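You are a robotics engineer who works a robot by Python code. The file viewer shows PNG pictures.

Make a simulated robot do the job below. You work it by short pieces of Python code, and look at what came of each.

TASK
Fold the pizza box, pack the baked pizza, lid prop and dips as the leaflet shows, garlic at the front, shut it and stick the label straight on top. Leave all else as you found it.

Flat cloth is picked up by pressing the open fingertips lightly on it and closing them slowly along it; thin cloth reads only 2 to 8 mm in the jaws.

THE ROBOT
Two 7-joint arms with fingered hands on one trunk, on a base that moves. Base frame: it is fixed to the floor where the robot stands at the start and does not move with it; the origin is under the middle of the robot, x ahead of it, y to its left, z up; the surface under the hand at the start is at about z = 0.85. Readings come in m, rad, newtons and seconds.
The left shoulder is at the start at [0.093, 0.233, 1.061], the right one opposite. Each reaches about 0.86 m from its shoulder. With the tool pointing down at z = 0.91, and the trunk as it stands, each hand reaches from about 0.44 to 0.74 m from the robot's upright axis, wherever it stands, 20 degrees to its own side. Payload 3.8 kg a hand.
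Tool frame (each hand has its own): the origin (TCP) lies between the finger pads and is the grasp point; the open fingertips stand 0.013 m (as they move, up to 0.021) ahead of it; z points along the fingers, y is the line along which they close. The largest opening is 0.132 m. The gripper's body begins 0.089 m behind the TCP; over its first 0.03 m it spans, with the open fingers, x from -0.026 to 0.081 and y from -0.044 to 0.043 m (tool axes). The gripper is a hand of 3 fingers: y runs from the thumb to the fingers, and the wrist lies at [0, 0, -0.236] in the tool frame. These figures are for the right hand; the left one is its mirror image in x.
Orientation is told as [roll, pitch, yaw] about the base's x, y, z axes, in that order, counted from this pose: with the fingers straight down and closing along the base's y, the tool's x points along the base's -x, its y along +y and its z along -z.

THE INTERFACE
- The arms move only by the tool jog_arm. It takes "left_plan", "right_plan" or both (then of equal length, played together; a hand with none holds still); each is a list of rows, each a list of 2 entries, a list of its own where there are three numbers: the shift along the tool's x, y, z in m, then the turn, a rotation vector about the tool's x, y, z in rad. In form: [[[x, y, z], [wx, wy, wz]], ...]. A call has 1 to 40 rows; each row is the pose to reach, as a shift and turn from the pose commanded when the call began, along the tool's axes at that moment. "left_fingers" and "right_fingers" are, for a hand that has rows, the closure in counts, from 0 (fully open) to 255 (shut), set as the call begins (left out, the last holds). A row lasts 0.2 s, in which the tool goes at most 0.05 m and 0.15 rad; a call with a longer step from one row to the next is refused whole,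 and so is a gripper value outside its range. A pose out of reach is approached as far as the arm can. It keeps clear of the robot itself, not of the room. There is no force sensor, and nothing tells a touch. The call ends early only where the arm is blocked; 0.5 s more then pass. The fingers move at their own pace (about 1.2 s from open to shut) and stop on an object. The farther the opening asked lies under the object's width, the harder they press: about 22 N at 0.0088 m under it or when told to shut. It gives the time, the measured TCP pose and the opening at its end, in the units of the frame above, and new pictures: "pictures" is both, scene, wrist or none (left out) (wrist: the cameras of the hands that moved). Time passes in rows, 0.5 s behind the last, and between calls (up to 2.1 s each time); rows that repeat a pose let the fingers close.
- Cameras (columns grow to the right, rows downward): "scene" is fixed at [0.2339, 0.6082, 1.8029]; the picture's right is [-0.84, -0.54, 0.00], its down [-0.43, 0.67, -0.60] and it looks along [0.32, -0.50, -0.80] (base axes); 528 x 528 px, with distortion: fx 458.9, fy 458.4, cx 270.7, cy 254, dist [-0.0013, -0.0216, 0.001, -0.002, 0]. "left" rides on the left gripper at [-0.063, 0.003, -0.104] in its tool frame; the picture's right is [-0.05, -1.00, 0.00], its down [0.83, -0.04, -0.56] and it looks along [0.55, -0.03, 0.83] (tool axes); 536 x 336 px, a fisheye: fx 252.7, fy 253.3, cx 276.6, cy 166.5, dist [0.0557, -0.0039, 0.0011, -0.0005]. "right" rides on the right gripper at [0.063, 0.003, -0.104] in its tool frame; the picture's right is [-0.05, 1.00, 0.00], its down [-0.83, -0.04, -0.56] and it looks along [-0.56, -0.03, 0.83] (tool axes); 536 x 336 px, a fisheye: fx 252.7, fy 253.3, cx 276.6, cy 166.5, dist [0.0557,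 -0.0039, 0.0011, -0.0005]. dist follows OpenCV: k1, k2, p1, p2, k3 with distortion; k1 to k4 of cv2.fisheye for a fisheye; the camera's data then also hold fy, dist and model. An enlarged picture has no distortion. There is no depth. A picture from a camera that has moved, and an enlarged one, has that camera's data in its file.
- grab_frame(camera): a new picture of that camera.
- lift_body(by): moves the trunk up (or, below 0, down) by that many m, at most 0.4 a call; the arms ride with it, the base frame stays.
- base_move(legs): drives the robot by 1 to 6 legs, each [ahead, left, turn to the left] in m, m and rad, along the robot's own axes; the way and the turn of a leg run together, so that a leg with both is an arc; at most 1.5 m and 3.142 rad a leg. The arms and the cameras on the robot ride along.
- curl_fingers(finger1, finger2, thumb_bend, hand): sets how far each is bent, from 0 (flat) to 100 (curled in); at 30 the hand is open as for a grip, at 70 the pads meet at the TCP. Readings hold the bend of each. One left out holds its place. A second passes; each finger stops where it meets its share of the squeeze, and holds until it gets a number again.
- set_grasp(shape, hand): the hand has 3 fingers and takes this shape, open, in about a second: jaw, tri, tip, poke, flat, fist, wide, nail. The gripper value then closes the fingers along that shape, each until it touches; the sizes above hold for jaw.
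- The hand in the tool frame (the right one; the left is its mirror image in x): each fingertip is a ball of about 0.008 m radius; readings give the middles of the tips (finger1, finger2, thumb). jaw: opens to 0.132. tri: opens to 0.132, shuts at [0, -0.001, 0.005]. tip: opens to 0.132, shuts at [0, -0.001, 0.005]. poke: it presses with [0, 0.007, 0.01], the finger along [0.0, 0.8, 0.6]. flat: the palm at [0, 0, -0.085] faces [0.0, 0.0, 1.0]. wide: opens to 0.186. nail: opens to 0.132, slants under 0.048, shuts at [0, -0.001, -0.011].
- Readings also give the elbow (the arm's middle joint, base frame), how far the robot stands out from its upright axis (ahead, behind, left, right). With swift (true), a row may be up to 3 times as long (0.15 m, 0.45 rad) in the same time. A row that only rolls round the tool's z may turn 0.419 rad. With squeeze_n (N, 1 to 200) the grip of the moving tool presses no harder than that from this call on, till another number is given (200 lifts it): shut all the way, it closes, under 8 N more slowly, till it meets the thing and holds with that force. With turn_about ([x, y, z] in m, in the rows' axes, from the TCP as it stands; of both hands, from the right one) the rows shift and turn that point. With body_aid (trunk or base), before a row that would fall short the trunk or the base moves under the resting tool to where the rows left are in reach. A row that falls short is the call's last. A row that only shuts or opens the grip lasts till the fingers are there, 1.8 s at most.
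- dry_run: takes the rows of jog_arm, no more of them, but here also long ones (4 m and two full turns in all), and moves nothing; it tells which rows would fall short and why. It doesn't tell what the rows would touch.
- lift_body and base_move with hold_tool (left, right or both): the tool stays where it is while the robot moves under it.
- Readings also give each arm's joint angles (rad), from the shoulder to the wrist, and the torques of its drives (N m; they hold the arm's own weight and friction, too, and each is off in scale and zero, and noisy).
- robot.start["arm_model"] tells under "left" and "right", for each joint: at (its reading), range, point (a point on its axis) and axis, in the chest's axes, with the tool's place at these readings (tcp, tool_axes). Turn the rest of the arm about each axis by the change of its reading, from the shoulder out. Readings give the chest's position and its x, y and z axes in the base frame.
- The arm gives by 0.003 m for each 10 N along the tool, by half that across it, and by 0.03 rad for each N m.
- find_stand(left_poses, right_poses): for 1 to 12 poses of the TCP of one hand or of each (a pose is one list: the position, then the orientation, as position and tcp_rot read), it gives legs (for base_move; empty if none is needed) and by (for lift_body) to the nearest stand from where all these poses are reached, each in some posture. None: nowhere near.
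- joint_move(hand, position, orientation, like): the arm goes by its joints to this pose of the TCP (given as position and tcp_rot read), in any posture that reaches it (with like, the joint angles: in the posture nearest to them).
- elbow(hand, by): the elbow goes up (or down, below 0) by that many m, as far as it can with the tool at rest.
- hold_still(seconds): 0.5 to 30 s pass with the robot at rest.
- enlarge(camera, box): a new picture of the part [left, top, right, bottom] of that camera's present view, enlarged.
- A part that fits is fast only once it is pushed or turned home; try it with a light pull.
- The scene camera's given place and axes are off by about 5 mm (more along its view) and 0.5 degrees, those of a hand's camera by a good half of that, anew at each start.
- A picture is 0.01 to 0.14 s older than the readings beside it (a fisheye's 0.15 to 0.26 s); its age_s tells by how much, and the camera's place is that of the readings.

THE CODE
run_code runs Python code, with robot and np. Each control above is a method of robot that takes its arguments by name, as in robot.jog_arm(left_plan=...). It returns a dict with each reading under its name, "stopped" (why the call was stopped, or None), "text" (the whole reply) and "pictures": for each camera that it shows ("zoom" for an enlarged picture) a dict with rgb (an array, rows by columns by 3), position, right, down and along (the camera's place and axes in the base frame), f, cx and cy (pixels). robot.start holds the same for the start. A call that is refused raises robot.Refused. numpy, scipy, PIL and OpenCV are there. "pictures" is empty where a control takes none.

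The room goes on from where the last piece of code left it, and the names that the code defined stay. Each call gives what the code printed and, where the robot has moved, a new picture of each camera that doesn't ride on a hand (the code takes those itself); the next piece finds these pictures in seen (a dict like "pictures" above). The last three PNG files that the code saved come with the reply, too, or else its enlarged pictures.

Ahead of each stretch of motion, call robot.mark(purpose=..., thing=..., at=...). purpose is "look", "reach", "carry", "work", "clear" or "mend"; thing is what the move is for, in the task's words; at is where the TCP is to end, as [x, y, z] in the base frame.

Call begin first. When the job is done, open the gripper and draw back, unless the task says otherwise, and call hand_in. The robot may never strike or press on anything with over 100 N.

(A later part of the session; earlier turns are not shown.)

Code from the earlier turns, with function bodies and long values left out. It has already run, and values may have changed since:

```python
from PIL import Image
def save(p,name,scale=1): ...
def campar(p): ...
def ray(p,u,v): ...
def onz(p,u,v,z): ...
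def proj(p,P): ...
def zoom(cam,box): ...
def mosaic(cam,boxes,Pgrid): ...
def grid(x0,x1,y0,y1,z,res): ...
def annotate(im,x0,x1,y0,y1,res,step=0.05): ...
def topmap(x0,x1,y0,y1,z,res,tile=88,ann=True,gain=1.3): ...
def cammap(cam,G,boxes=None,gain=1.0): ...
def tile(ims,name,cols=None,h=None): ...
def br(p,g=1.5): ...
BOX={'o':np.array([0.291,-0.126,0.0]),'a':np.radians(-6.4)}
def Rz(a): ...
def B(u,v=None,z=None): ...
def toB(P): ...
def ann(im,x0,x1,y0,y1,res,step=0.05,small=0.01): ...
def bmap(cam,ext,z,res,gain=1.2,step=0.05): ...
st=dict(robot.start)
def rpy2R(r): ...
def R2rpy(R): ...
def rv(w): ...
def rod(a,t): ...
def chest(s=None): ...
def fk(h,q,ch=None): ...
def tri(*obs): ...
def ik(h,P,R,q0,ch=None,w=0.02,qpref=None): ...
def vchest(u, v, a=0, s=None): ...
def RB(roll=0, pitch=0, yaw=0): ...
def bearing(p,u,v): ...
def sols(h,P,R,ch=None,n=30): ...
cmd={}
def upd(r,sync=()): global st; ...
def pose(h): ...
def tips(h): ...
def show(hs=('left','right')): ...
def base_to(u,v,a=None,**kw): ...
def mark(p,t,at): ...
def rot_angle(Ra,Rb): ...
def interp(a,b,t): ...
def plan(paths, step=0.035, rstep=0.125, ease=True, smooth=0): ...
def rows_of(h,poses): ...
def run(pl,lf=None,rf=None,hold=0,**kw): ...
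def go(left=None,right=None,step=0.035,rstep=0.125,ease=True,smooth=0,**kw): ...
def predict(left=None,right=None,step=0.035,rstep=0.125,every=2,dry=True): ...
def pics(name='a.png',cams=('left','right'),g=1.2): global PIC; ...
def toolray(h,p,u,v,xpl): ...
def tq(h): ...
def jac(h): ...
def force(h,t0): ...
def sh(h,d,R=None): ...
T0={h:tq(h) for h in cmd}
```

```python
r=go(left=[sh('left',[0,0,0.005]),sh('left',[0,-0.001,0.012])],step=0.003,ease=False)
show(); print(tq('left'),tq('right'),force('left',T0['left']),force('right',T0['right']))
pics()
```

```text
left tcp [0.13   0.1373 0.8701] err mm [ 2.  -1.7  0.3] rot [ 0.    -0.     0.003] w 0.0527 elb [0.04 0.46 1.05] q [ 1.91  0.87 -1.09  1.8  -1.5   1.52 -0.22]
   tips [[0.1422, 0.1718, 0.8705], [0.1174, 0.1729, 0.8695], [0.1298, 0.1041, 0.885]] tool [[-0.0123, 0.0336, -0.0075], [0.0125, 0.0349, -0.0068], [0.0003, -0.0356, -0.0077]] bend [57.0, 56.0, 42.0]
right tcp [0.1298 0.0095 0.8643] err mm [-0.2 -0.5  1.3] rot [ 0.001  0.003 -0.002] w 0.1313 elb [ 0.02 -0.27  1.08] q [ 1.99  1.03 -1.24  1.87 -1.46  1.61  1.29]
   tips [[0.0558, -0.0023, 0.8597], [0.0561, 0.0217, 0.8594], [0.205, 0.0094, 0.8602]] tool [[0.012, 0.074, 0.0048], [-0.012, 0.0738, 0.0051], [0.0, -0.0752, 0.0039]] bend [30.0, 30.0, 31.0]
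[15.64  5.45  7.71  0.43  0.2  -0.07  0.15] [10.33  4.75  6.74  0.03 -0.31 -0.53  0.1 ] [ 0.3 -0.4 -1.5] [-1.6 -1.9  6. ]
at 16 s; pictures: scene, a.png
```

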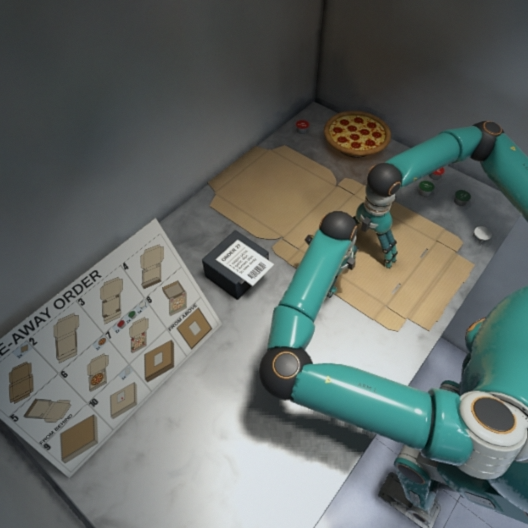

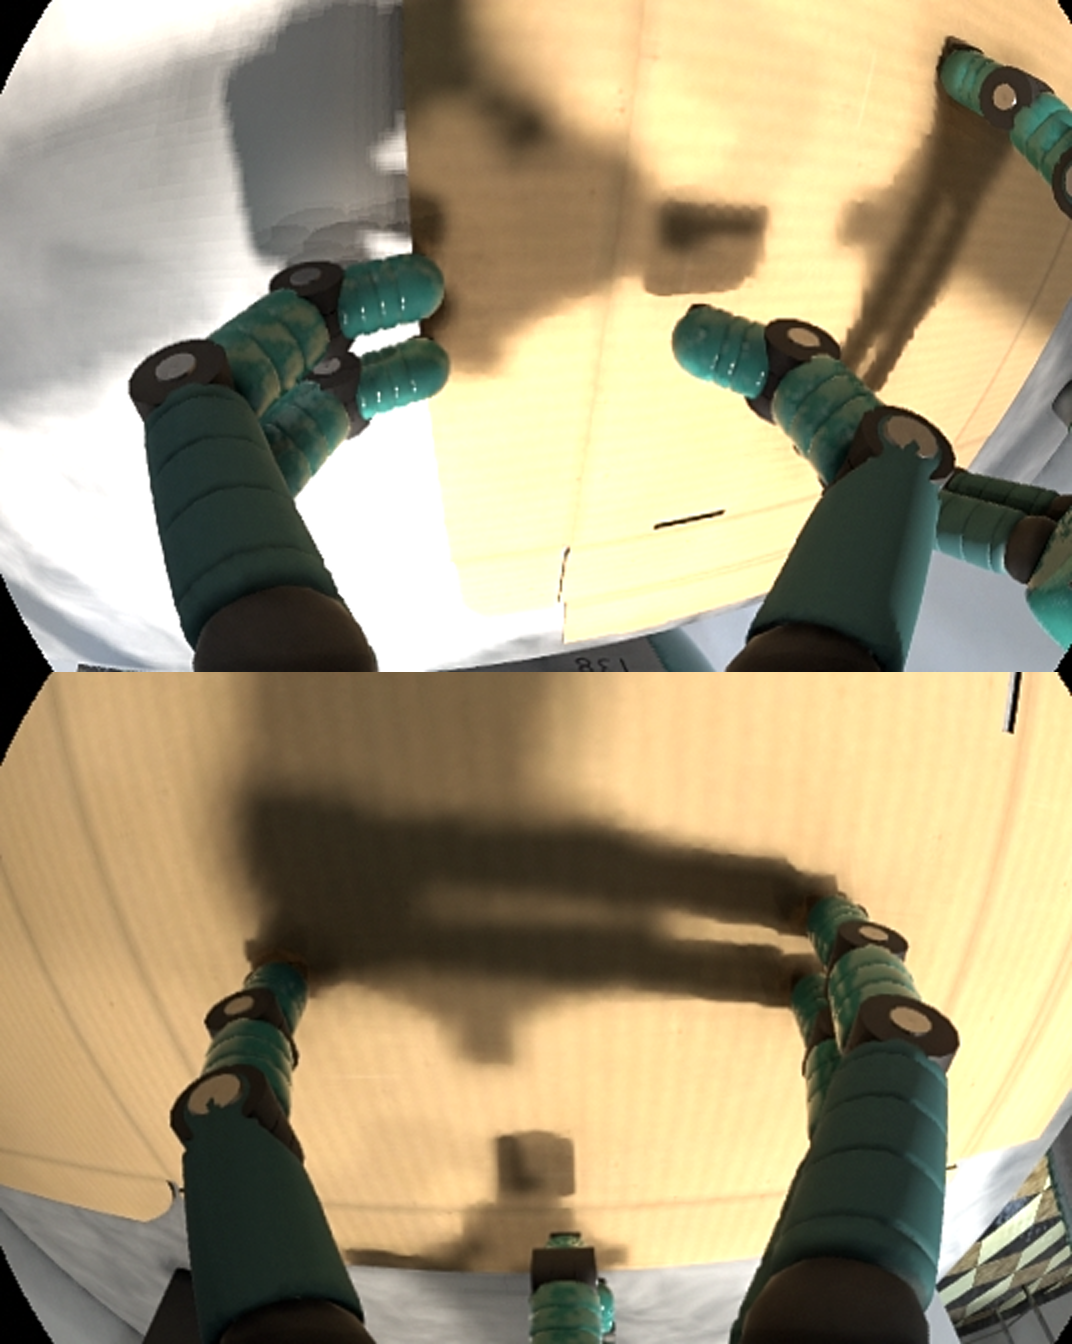

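```python
zs_=[zoom('left',[460,10,516,66]),zoom('left',[315,232,371,288]),zoom('left',[255,262,311,318]),zoom('right',[245,265,301,321]),zoom('right',[390,100,446,156]),zoom('right',[105,125,161,181])]
tile([br(z,1.3) for z in zs_],'a.png',3,h=536)
Image.fromarray(np.hstack([bmap('scene',(-0.15,0.65,-0.25,0.25),0.853,0.0007),bmap('left',(-0.15,0.65,-0.25,0.25),0.853,0.0007)])).save('b.png')
```

```text
at 16 s; pictures: a.png, b.png
```

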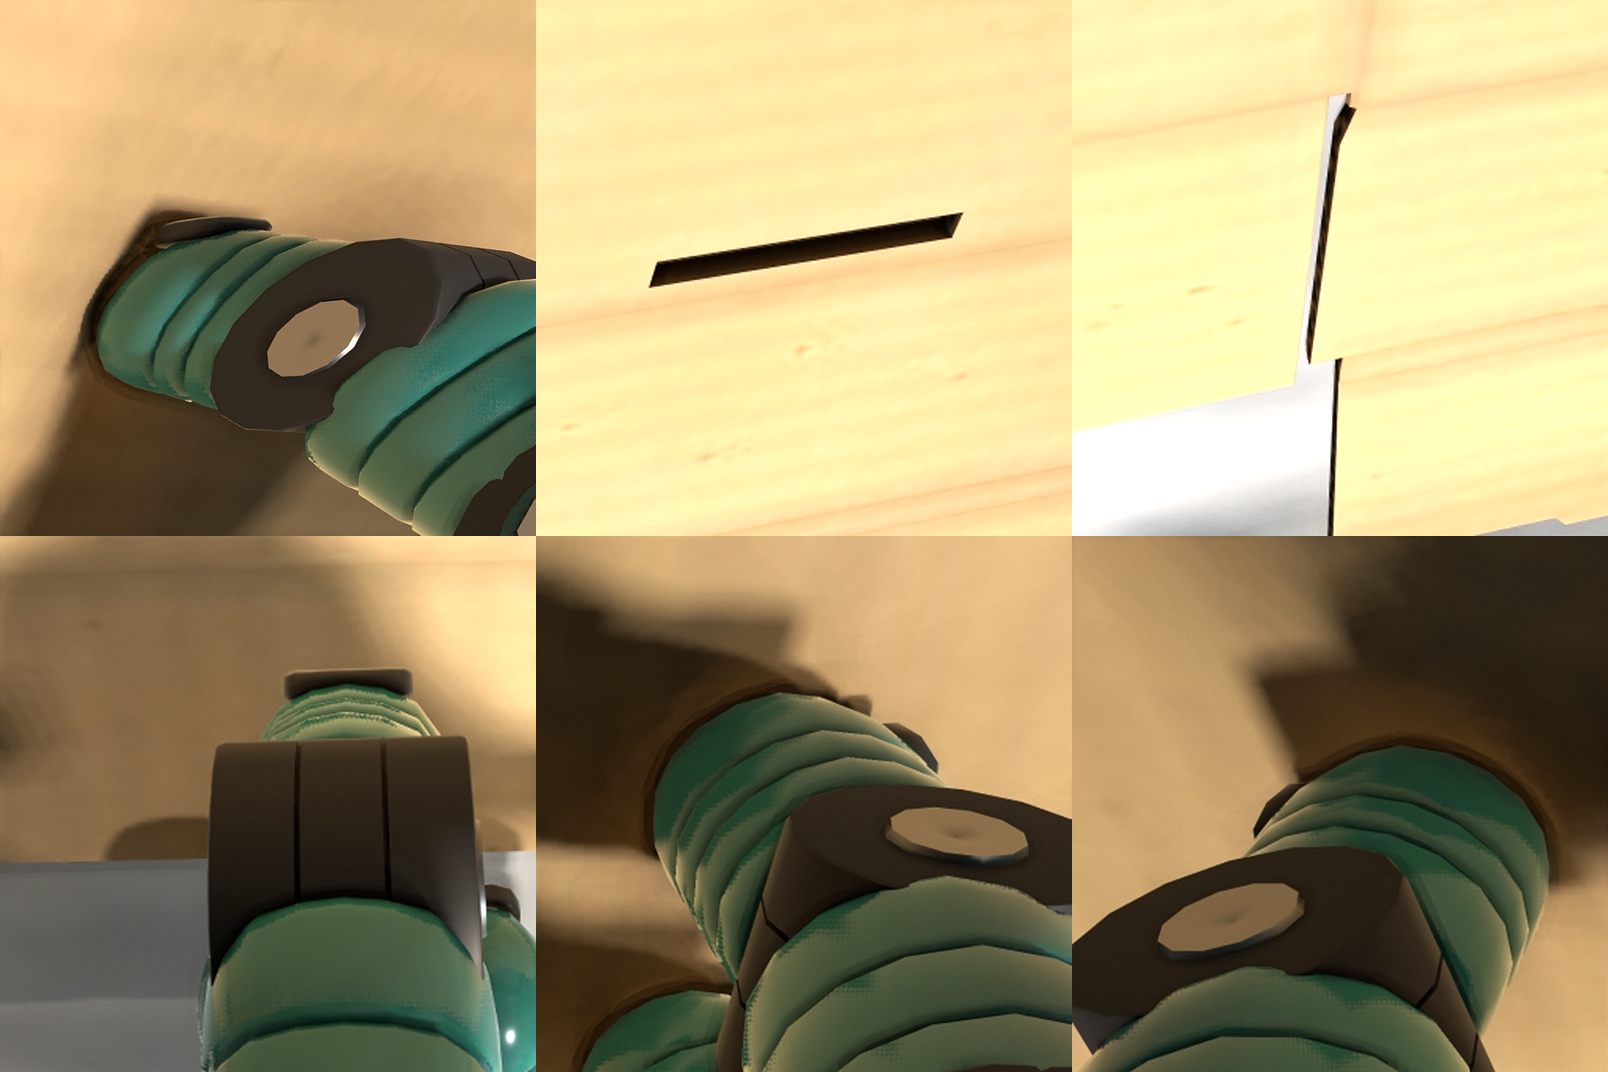

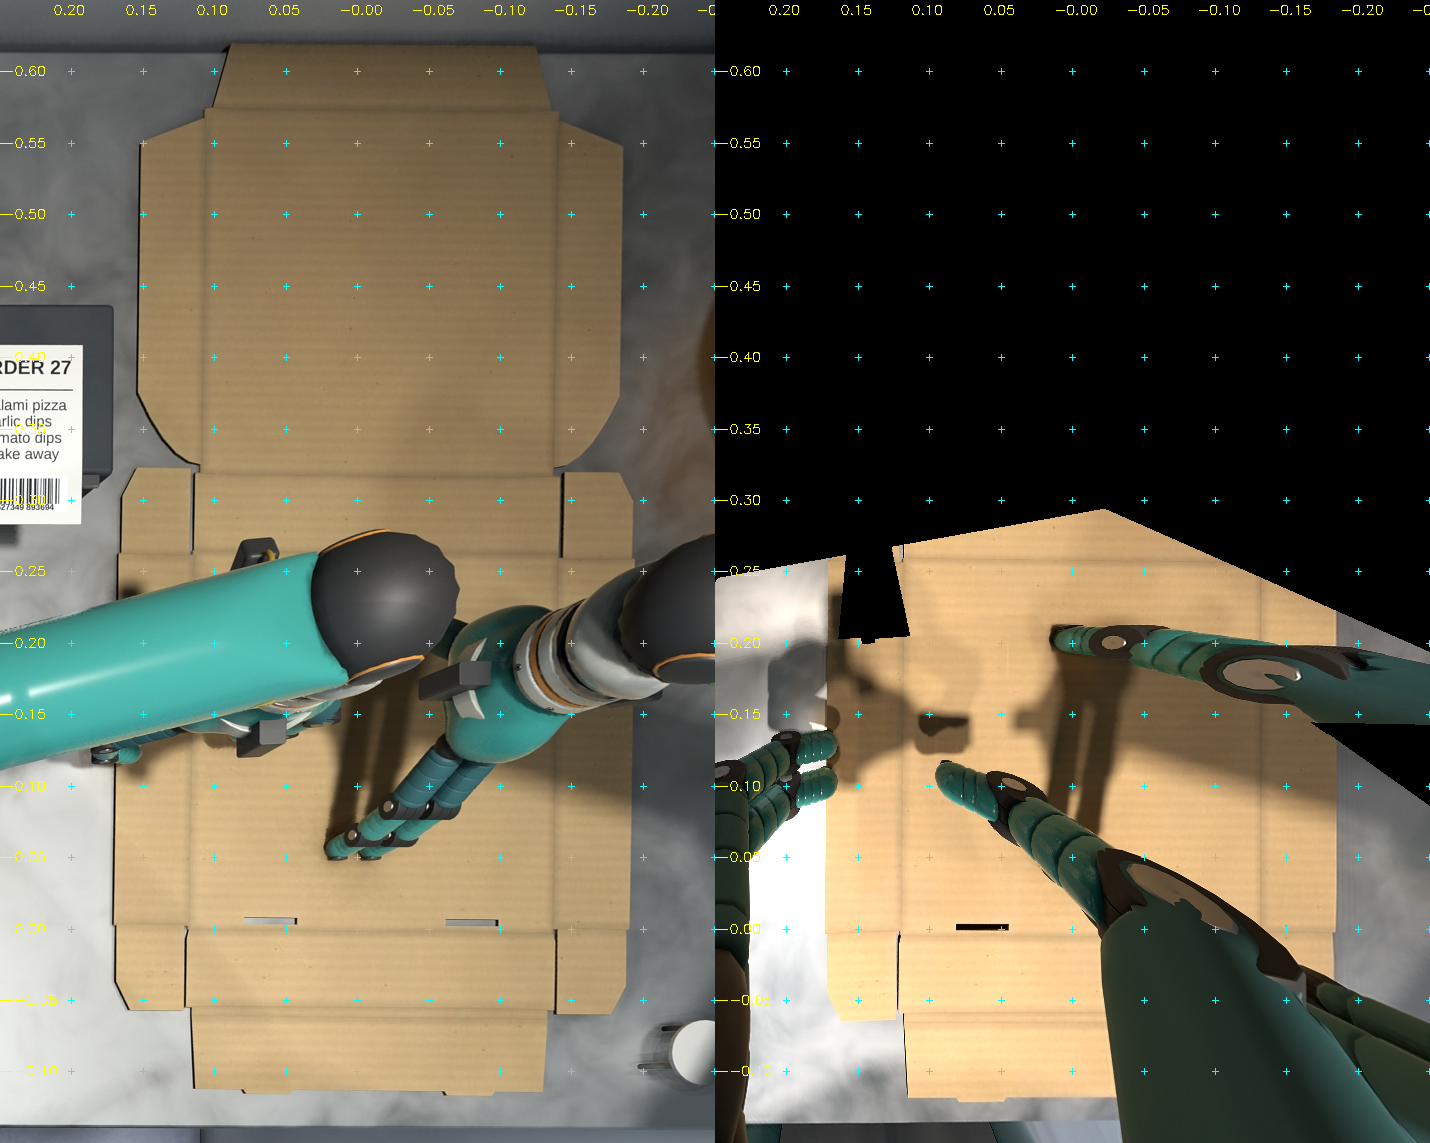

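```python
BOX['o']=B(0,-0.0066,0)
def at(pt,R,off): return (B(*pt)-R@np.array(off),R)
FN=[0,0.026,-0.012]
RL=RB(roll=-15)
mark('mend','pizza box left side wall',at((0.128,0.183,0.857),RL,FN)[0])
r=go(left=[at((0.128,0.194,0.868),RL,FN),at((0.128,0.194,0.860),RL,FN)],right=[sh('right',[0,0,-0.001]),sh('right',[0,0,-0.0025])],lf=178,step=0.012,ease=False,hold=1)
show()
r=go(left=[at((0.128,0.192,0.8570),RL,FN),at((0.128,0.1825,0.8568),RL,FN)],step=0.004,ease=False)
show(); print(tq('left'),tq('right'),force('left',T0['left']),force('right',T0['right']))
pics(cams=('left',)); tile([br(zoom('left',[190,118,270,218]),1.3)],'b.png')
```

```text
left tcp [0.1288 0.166  0.8556] err mm [0.8 0.2 0.5] rot [ 0.001 -0.003  0.004] w 0.0405 elb [0.02 0.5  1.04] q [ 1.83  0.95 -1.07  1.86 -1.51  1.46 -0.26]
   tips [[0.1407, 0.1958, 0.859], [0.1168, 0.196, 0.8576], [0.1287, 0.1411, 0.8745]] tool [[-0.012, 0.0279, -0.0109], [0.0119, 0.0286, -0.0097], [0.0002, -0.0289, -0.0119]] bend [62.0, 61.0, 45.0]
right tcp [0.1293 0.0162 0.8641] err mm [-0.7 -0.4  3.6] rot [ 0.001 -0.001 -0.001] w 0.1307 elb [ 0.02 -0.26  1.09] q [ 1.99  1.03 -1.24  1.87 -1.46  1.6   1.29]
   tips [[0.0555, 0.0044, 0.8602], [0.0556, 0.0283, 0.8589], [0.2045, 0.0161, 0.8603]] tool [[0.0119, 0.0738, 0.0038], [-0.012, 0.0738, 0.0051], [0.0, -0.0752, 0.0039]] bend [30.0, 30.0, 30.0]
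left tcp [0.1291 0.1558 0.855 ] err mm [1.1 1.5 3.1] rot [ 0.007 -0.006  0.004] w 0.0408 elb [0.03 0.49 1.04] q [ 1.85  0.92 -1.08  1.84 -1.52  1.46 -0.24]
   tips [[0.1409, 0.1856, 0.8586], [0.1166, 0.187, 0.858], [0.1289, 0.1308, 0.8738]] tool [[-0.012, 0.0279, -0.0109], [0.0123, 0.0295, -0.0108], [0.0002, -0.0289, -0.0119]] bend [62.0, 62.0, 45.0]
right tcp [0.1304 0.0158 0.8643] err mm [ 0.4 -0.8  3.8] rot [-0.001 -0.001 -0.001] w 0.1319 elb [ 0.02 -0.26  1.09] q [ 1.99  1.03 -1.24  1.87 -1.46  1.6   1.29]
   tips [[0.0566, 0.0039, 0.8592], [0.0566, 0.0279, 0.8591], [0.2057, 0.016, 0.8598]] tool [[0.012, 0.0738, 0.005], [-0.012, 0.0738, 0.0051], [-0.0003, -0.0753, 0.0046]] bend [30.0, 30.0, 28.0]
[14.15  3.03  5.76  0.55  0.31 -0.74  0.14] [ 8.84  3.33  4.97 -0.1  -0.14 -0.64  0.  ] [-0.   4.2  4.6] [-1.2 -2.8 10.7]
at 19 s; pictures: scene, a.png, b.png
```

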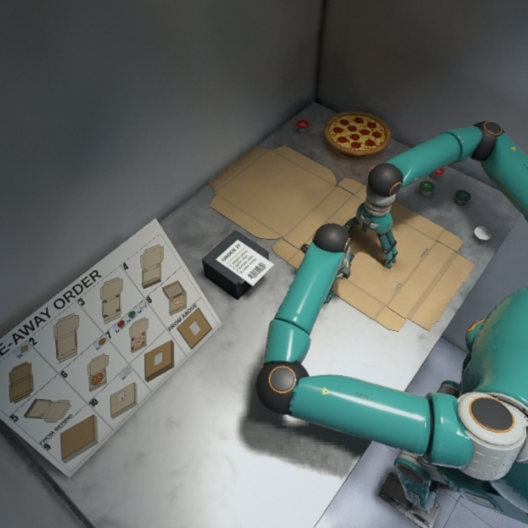

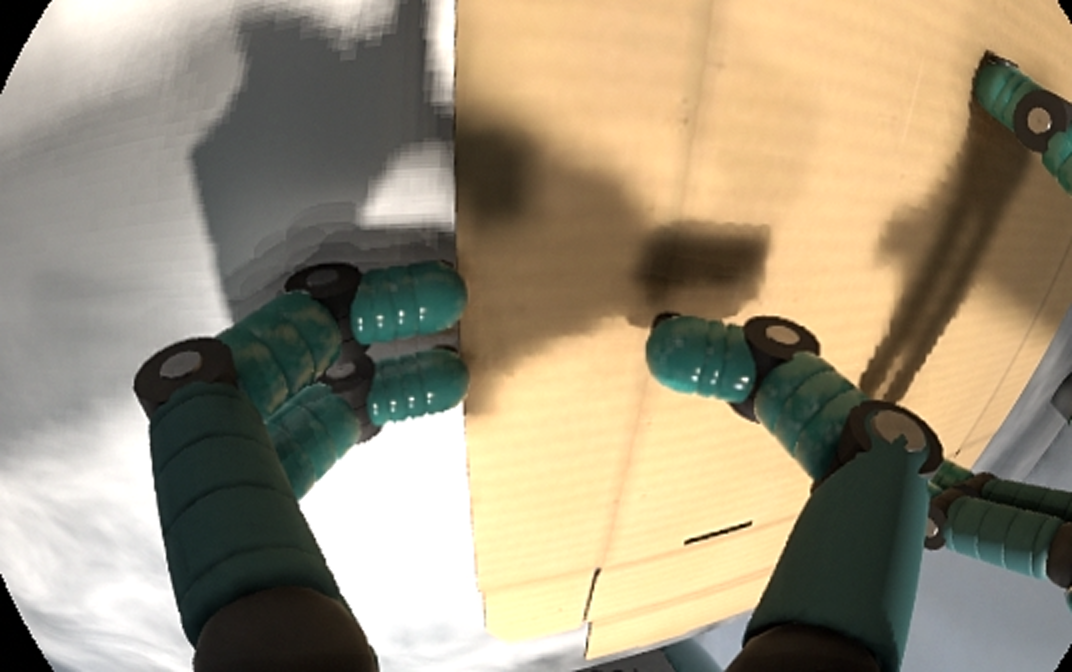

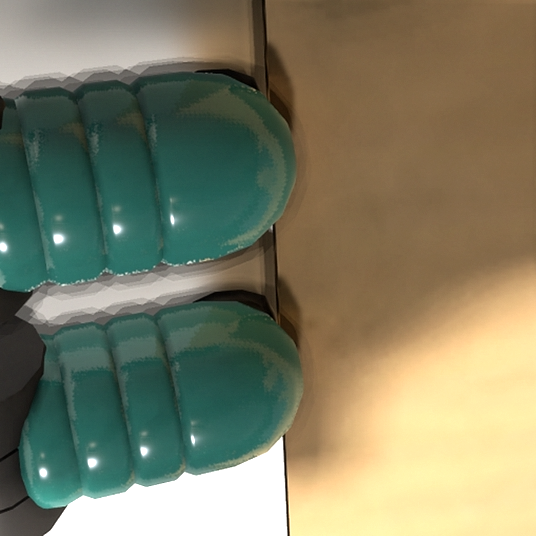

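```python
mark('work','pizza box left side wall',at((0.128,0.18,0.868),RL,FN)[0])
r=go(left=[at((0.128,0.1800,0.8568),RL,FN),at((0.128,0.1798,0.860),RL,FN),at((0.128,0.179,0.868),RL,FN)],step=0.0025,ease=False)
show(); print(tq('left'),tq('right'),force('left',T0['left']),force('right',T0['right']))
pics(); tile([br(zoom('left',[190,118,270,218]),1.3)],'b.png')
```

```text
left tcp [0.1293 0.1536 0.8609] err mm [ 1.3  2.9 -2.2] rot [ 0.002 -0.002  0.004] w 0.0411 elb [0.03 0.49 1.04] q [ 1.86  0.91 -1.07  1.83 -1.51  1.47 -0.24]
   tips [[0.1412, 0.1834, 0.8643], [0.1165, 0.1849, 0.8631], [0.1292, 0.1288, 0.8798]] tool [[-0.012, 0.0279, -0.0109], [0.0127, 0.0297, -0.0102], [0.0002, -0.0289, -0.0119]] bend [62.0, 60.0, 45.0]
right tcp [0.1305 0.0159 0.8643] err mm [ 0.5 -0.7  3.8] rot [-0.001 -0.001  0.001] w 0.1318 elb [ 0.02 -0.26  1.09] q [ 1.99  1.03 -1.24  1.87 -1.46  1.6   1.29]
   tips [[0.0567, 0.0038, 0.8592], [0.0567, 0.0278, 0.8591], [0.2058, 0.0163, 0.8598]] tool [[0.012, 0.0738, 0.005], [-0.012, 0.0738, 0.0051], [-0.0003, -0.0753, 0.0046]] bend [30.0, 30.0, 29.0]
[16.63  2.84  8.76  0.71  0.55 -1.28  0.2 ] [ 8.94  3.44  5.16 -0.25 -0.19 -0.61  0.04] [ 0.5  5.2 -1.9] [-1.4 -2.6 10.3]
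at 20 s; pictures: scene, a.png, b.png
```

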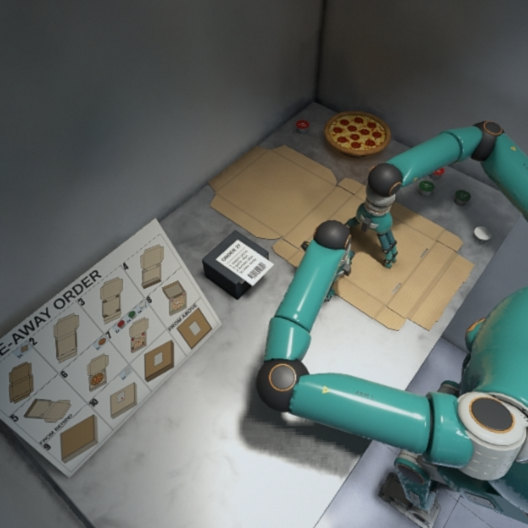

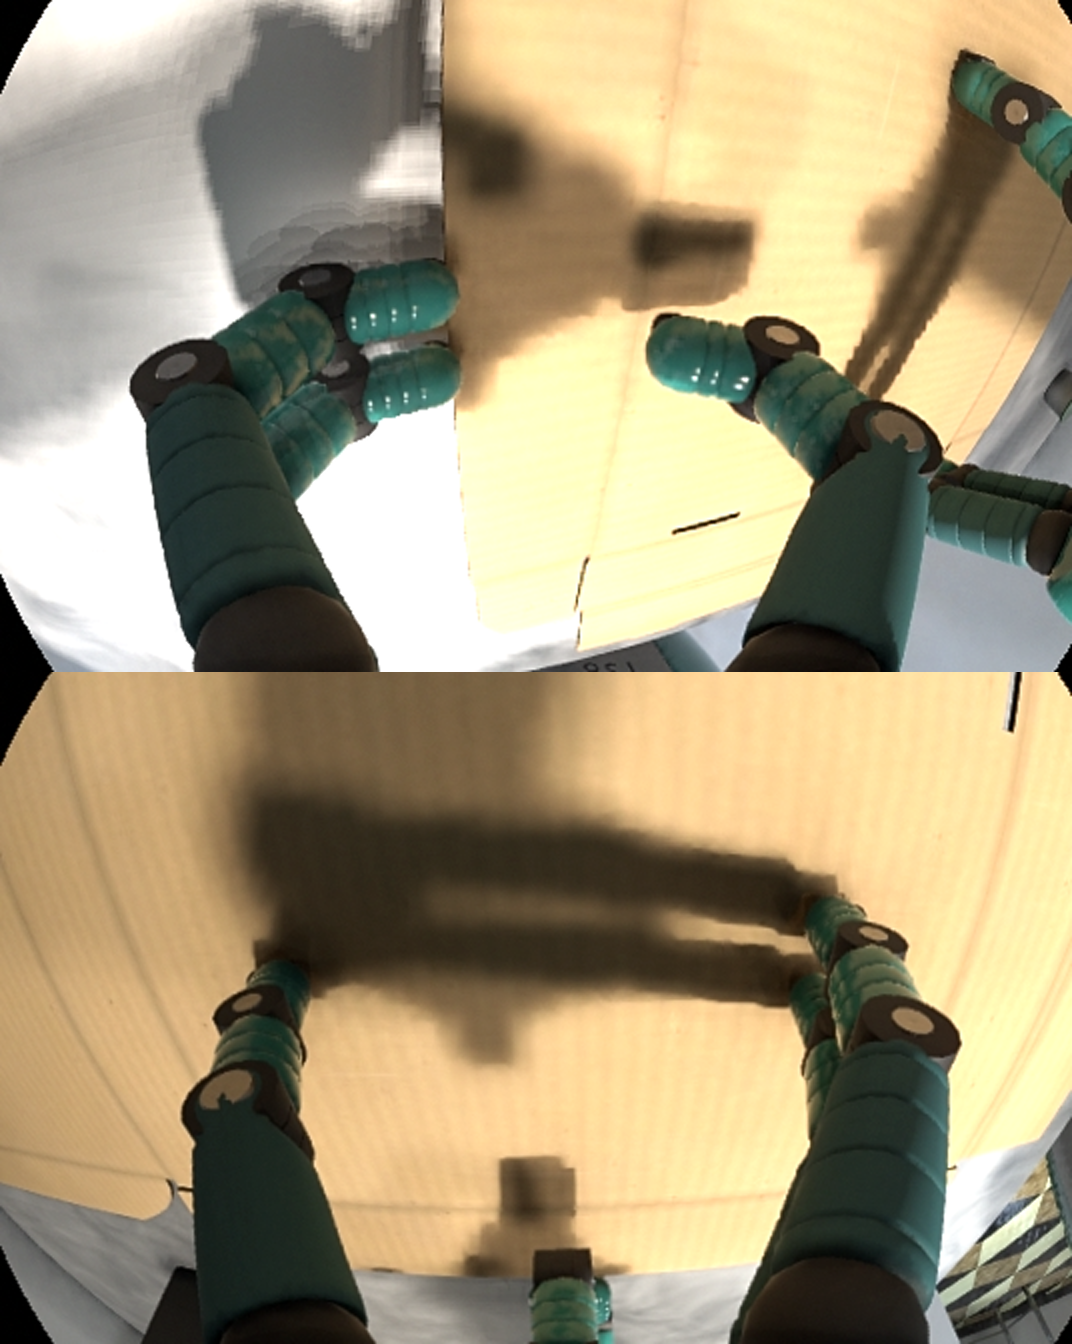

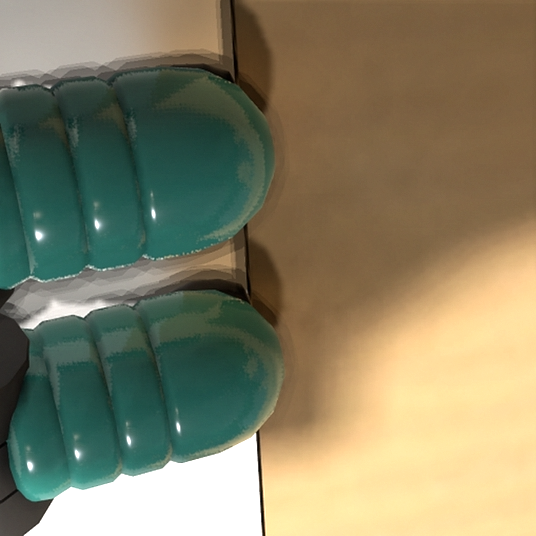

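```python
def arcL(phi,rho,R=None,u=0.128,off=FN): return at((u,0.127+rho*np.cos(np.radians(phi)),0.8525+rho*np.sin(np.radians(phi))),RL if R is None else R,off)
r=go(left=[arcL(25,0.0547),arcL(35,0.0553),arcL(45,0.056),arcL(58,0.0565)],step=0.005,ease=False)
show(); print(tq('left'),tq('right'),force('left',T0['left']),force('right',T0['right']))
pics()
```

```text
left tcp [0.1289 0.1285 0.8957] err mm [ 0.9 -0.2  0.1] rot [ 0.001 -0.002  0.004] w 0.0385 elb [0.04 0.47 1.06] q [ 1.94  0.85 -1.05  1.78 -1.47  1.52 -0.2 ]
   tips [[0.1408, 0.1583, 0.8991], [0.1166, 0.1581, 0.8991], [0.1288, 0.1037, 0.9147]] tool [[-0.012, 0.0279, -0.0109], [0.0122, 0.0277, -0.0109], [0.0002, -0.0289, -0.0119]] bend [62.0, 63.0, 44.0]
right tcp [0.1308 0.0159 0.8639] err mm [ 0.8 -0.7  3.4] rot [ 0.001  0.002 -0.002] w 0.1305 elb [ 0.02 -0.26  1.09] q [ 1.99  1.03 -1.24  1.87 -1.46  1.6   1.29]
   tips [[0.0569, 0.0041, 0.859], [0.057, 0.0281, 0.859], [0.2053, 0.0158, 0.8598]] tool [[0.012, 0.0738, 0.005], [-0.012, 0.0738, 0.0051], [0.0, -0.0745, 0.004]] bend [30.0, 30.0, 31.0]
[15.39  5.34  7.43  0.11  0.16 -0.25  0.12] [ 8.77  3.53  5.21 -0.04 -0.2  -0.29  0.03] [-0.2  0.3 -0.5] [-0.8 -1.6 10. ]
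at 23 s; pictures: scene, a.png
```

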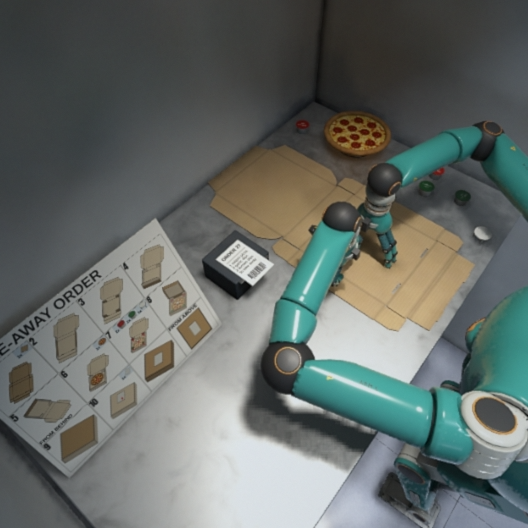

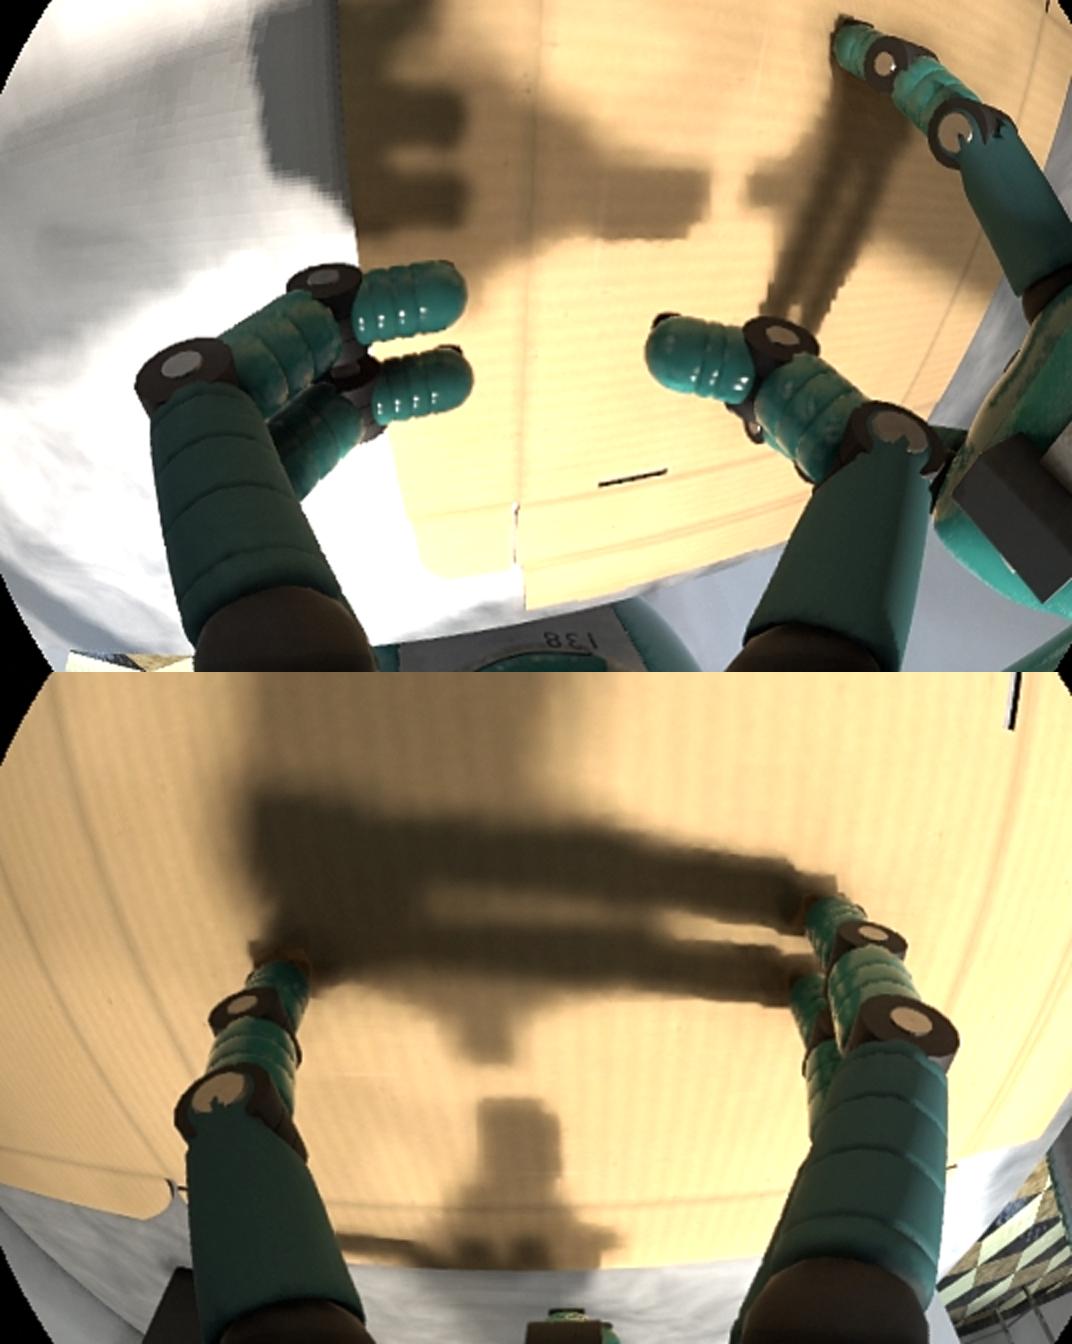

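```python
F150=[0,0.035,-0.0068]
mark('mend','pizza box left side wall',at((0.128,0.18,0.857),RB(roll=-42),F150)[0])
R8=RB(roll=-8)
r=go(left=[at((0.128,0.190,0.885),R8,F150),at((0.128,0.192,0.8615),R8,F150)],right=[sh('right',[0,0,-0.0005]),sh('right',[0,0,-0.0015])],lf=150,step=0.02,ease=False,hold=1)
show(('left',))
wp=[at((0.128,0.190,0.8570),R8,F150),at((0.128,0.179,0.8566),R8,F150)]+[at((0.128,0.1785+0.0015*k/4,0.8566),RB(roll=-8-34*k/4),F150) for k in range(1,5)]
predict(left=wp,dry=False)
r=go(left=wp,step=0.005,rstep=0.09,ease=False)
show(); print(tq('left'),tq('right'),force('right',T0['right']))
pics(); tile([br(zoom('left',[170,118,270,218]),1.3)],'b.png')
```

```text
left tcp [0.1291 0.1571 0.8605] err mm [1.1 0.7 0.9] rot [-0.002  0.     0.002] w 0.0535 elb [0.04 0.47 1.05] q [ 1.92  0.86 -1.12  1.79 -1.52  1.57 -0.21]
   tips [[0.1412, 0.1925, 0.8609], [0.1169, 0.1934, 0.862], [0.1295, 0.1228, 0.8733]] tool [[-0.0121, 0.0349, -0.0054], [0.0122, 0.0357, -0.0066], [-0.0003, -0.0358, -0.0078]] bend [56.0, 56.0, 42.0]
left 7 rows; min v 0.177 err 0.0 0.0 margin 0.44 end q [ 1.55  1.08 -0.83  1.94 -1.37  1.11 -0.47] elb [-0.02  0.56  0.99]
left tcp [0.1304 0.1527 0.8783] err mm [2.4 3.3 3.3] rot [ 0.023 -0.007  0.001] w 0.0545 elb [-0.02  0.56  1.  ] q [ 1.56  1.09 -0.85  1.92 -1.37  1.13 -0.47]
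   tips [[0.1431, 0.1834, 0.8613], [0.1183, 0.1841, 0.86], [0.1307, 0.13, 0.9082]] tool [[-0.0126, 0.0344, -0.007], [0.0122, 0.0357, -0.0066], [-0.0004, -0.0367, -0.0079]] bend [56.0, 56.0, 42.0]
right tcp [0.1307 0.016  0.8641] err mm [ 0.7 -0.6  5.1] rot [ 0.001  0.002 -0.002] w 0.132 elb [ 0.02 -0.26  1.09] q [ 1.98  1.03 -1.24  1.86 -1.46  1.6   1.28]
   tips [[0.0568, 0.0042, 0.8592], [0.0565, 0.028, 0.8585], [0.2052, 0.0159, 0.86]] tool [[0.012, 0.0738, 0.005], [-0.0118, 0.0742, 0.0058], [0.0, -0.0745, 0.004]] bend [30.0, 30.0, 30.0]
[ 1.195e+01  2.090e+00  5.910e+00  1.450e+00  5.100e-01 -1.930e+00
 -1.000e-02] [ 8.17  2.93  4.4   0.77 -0.01 -1.1   0.08] [-1.  -4.5 12.9]
at 26 s; pictures: scene, a.png, b.png
```

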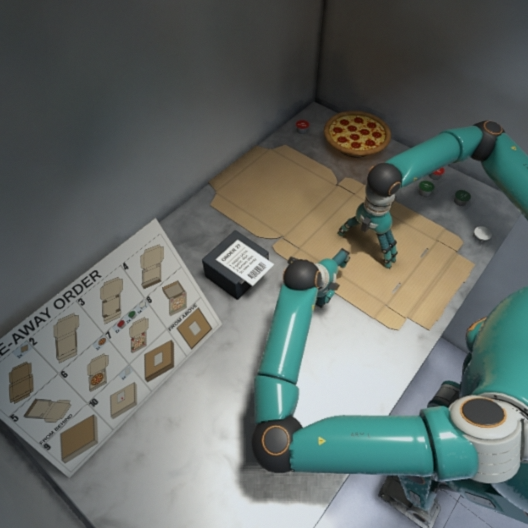

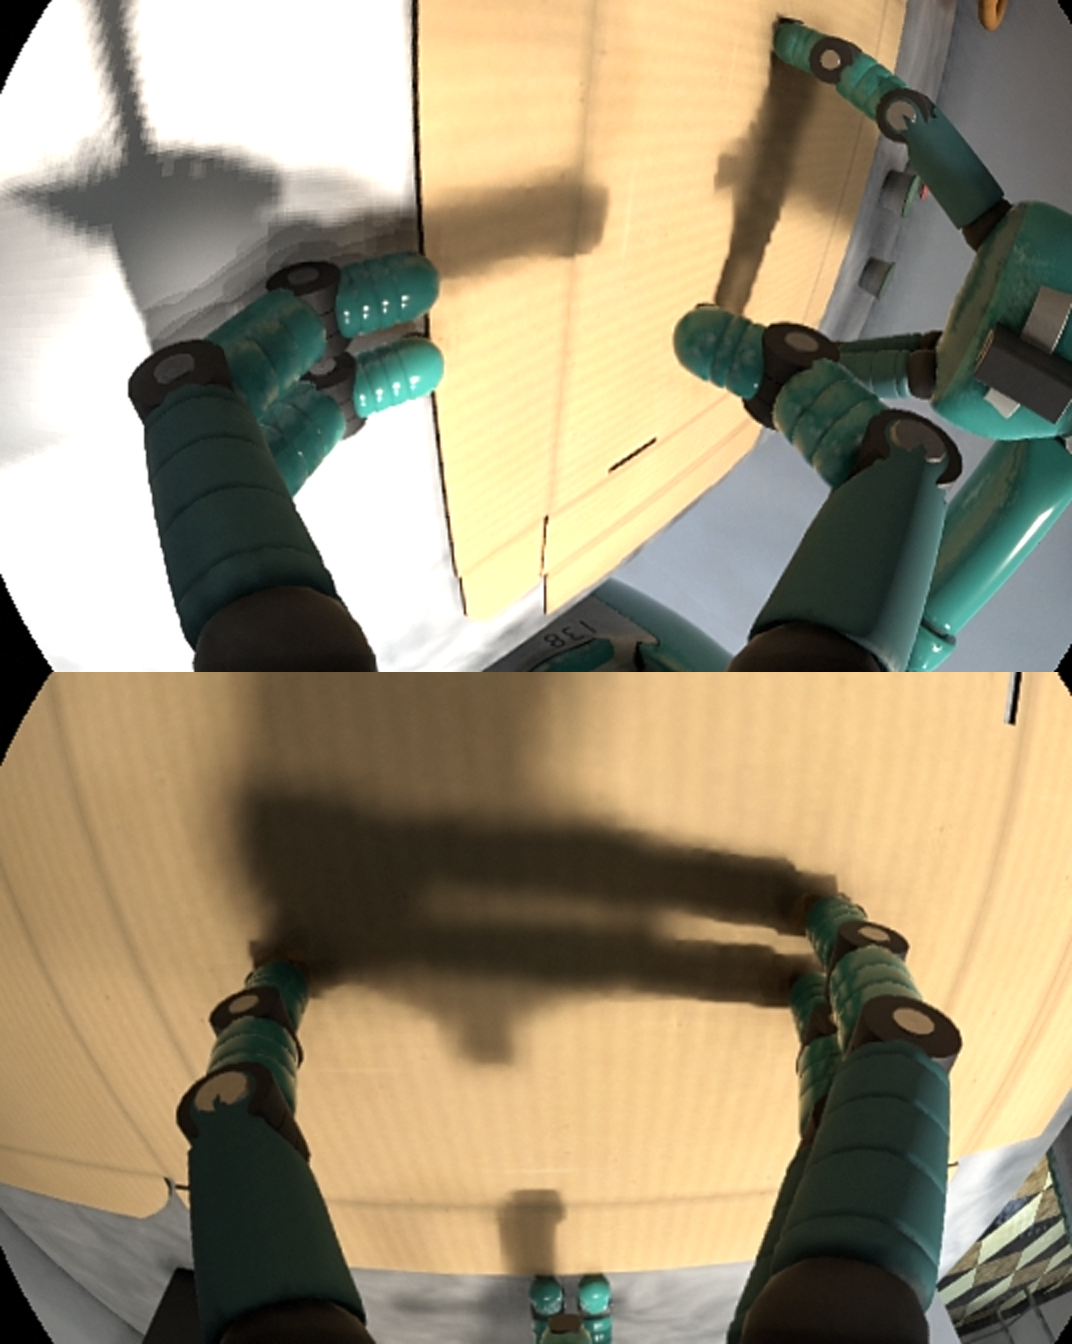

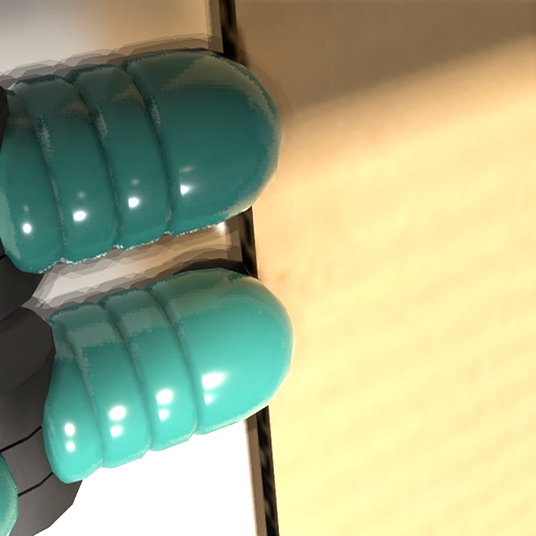

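```python
BOX['o']=B(0,-0.0029,0)
wp=[arcL(10,0.0555,RB(roll=-45),off=F150),arcL(18,0.0552,RB(roll=-51),off=F150),arcL(28,0.0552,RB(roll=-55),off=F150)]
predict(left=wp,dry=False)
mark('work','pizza box left side wall',wp[-1][0])
r=go(left=wp,step=0.005,rstep=0.09,ease=False)
show(); print(tq('left'),tq('right'),force('right',T0['right']))
pics()
```

```text
left 2 rows; min v 0.329 err 0.0 0.0 margin 0.58 end q [ 1.4   1.11 -0.71  1.94 -1.23  0.98 -0.62] elb [-0.04  0.58  0.97]
left tcp [0.1314 0.1501 0.9029] err mm [ 3.4  0.  -0.3] rot [0.002 0.001 0.004] w 0.0542 elb [-0.04  0.58  0.98] q [ 1.41  1.11 -0.72  1.93 -1.23  0.98 -0.62]
   tips [[0.1435, 0.1763, 0.879], [0.1192, 0.1749, 0.8786], [0.1319, 0.1355, 0.9375]] tool [[-0.0122, 0.0346, -0.0076], [0.0121, 0.0342, -0.0063], [-0.0004, -0.0367, -0.0079]] bend [56.0, 56.0, 42.0]
right tcp [0.1309 0.0189 0.864 ] err mm [ 0.9 -0.6  5. ] rot [ 0.001  0.002 -0.002] w 0.1316 elb [ 0.02 -0.26  1.09] q [ 1.98  1.03 -1.24  1.86 -1.46  1.6   1.29]
   tips [[0.0569, 0.0066, 0.8581], [0.0567, 0.0309, 0.8594], [0.2054, 0.0188, 0.8599]] tool [[0.0125, 0.0739, 0.006], [-0.0118, 0.0742, 0.0048], [0.0, -0.0745, 0.004]] bend [30.0, 30.0, 30.0]
[12.82  6.91  7.26  1.16  0.44 -0.54  0.09] [ 8.41  2.78  3.82  0.05 -0.18 -0.54  0.08] [-1.  -2.6 12.7]
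at 28 s; pictures: scene, a.png
```

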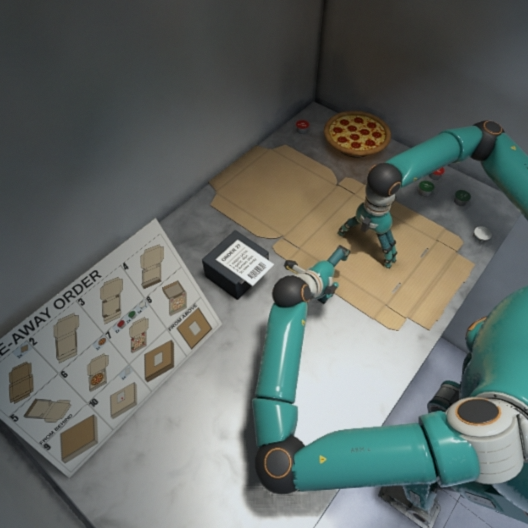

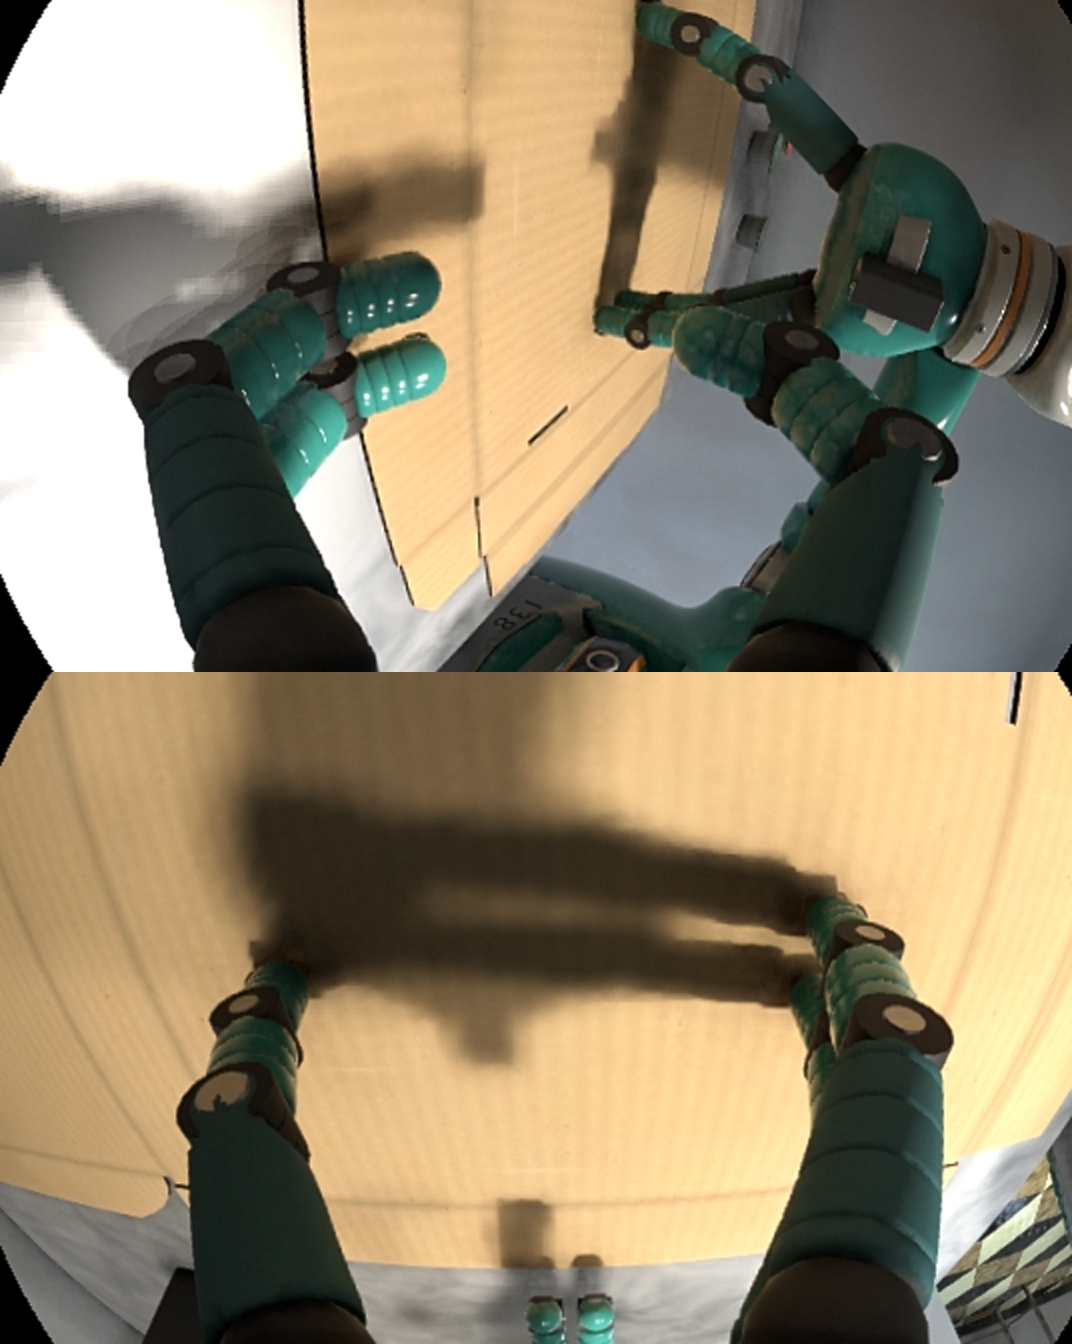

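```python
TAB={'o':np.array([0.291,-0.126,0.0]),'a':np.radians(-6.4)}
def T(u,v,z): return np.array([u,v,z])@Rz(TAB['a']).T+TAB['o']
def toT(P): return (np.array(P,float)-TAB['o'])@Rz(TAB['a'])
mark('carry','pizza box',sh('right',[-0.175,0.01,0.0025])[0])
r=go(right=[sh('right',[0,0,0.0022])])
x,y,hd=st['robot x, y, heading']; b=toB([x,y,0]); print(b)
c0={h:cmd[h] for h in cmd}; m0={h:pose(h) for h in cmd}
r=base_to(b[0]-0.175,b[1]+0.01)
# keep the commanded offset of the pressing hand
cmd['right']=(cmd['right'][0]+np.array([0,0,c0['right'][0][2]-cmd['right'][0][2]]),cmd['right'][1])
show(); print(force('right',T0['right']))
pics()
Image.fromarray(bmap('scene',(-0.35,0.65,-0.45,0.35),0.853,0.0008)).save('b.png')
```

```text
[-0.35890354  0.12672395  0.        ]
base [-0.537  0.14   0.   ] 0.002
left tcp [-0.0432  0.1582  0.9034] err mm [0. 0. 0.] rot [0. 0. 0.] w 0.0542 elb [-0.21  0.59  0.98] q [ 1.41  1.11 -0.72  1.93 -1.23  0.98 -0.62]
   tips [[-0.0311, 0.1844, 0.8795], [-0.0554, 0.183, 0.8791], [-0.0428, 0.1436, 0.938]] tool [[-0.0122, 0.0346, -0.0076], [0.0121, 0.0342, -0.0063], [-0.0004, -0.0367, -0.0079]] bend [56.0, 56.0, 42.0]
right tcp [-0.0455  0.0302  0.8643] err mm [0.  0.  3.1] rot [0. 0. 0.] w 0.1317 elb [-0.16 -0.25  1.09] q [ 1.98  1.03 -1.24  1.87 -1.47  1.6   1.29]
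   tips [[-0.1217, 0.0185, 0.8587], [-0.1211, 0.0427, 0.8594], [0.0275, 0.0297, 0.8591]] tool [[0.012, 0.0762, 0.0052], [-0.0122, 0.0757, 0.0045], [0.0002, -0.073, 0.0056]] bend [28.0, 28.0, 30.0]
[-1.3  0.4  8.5]
at 30 s; pictures: scene, a.png, b.png
```

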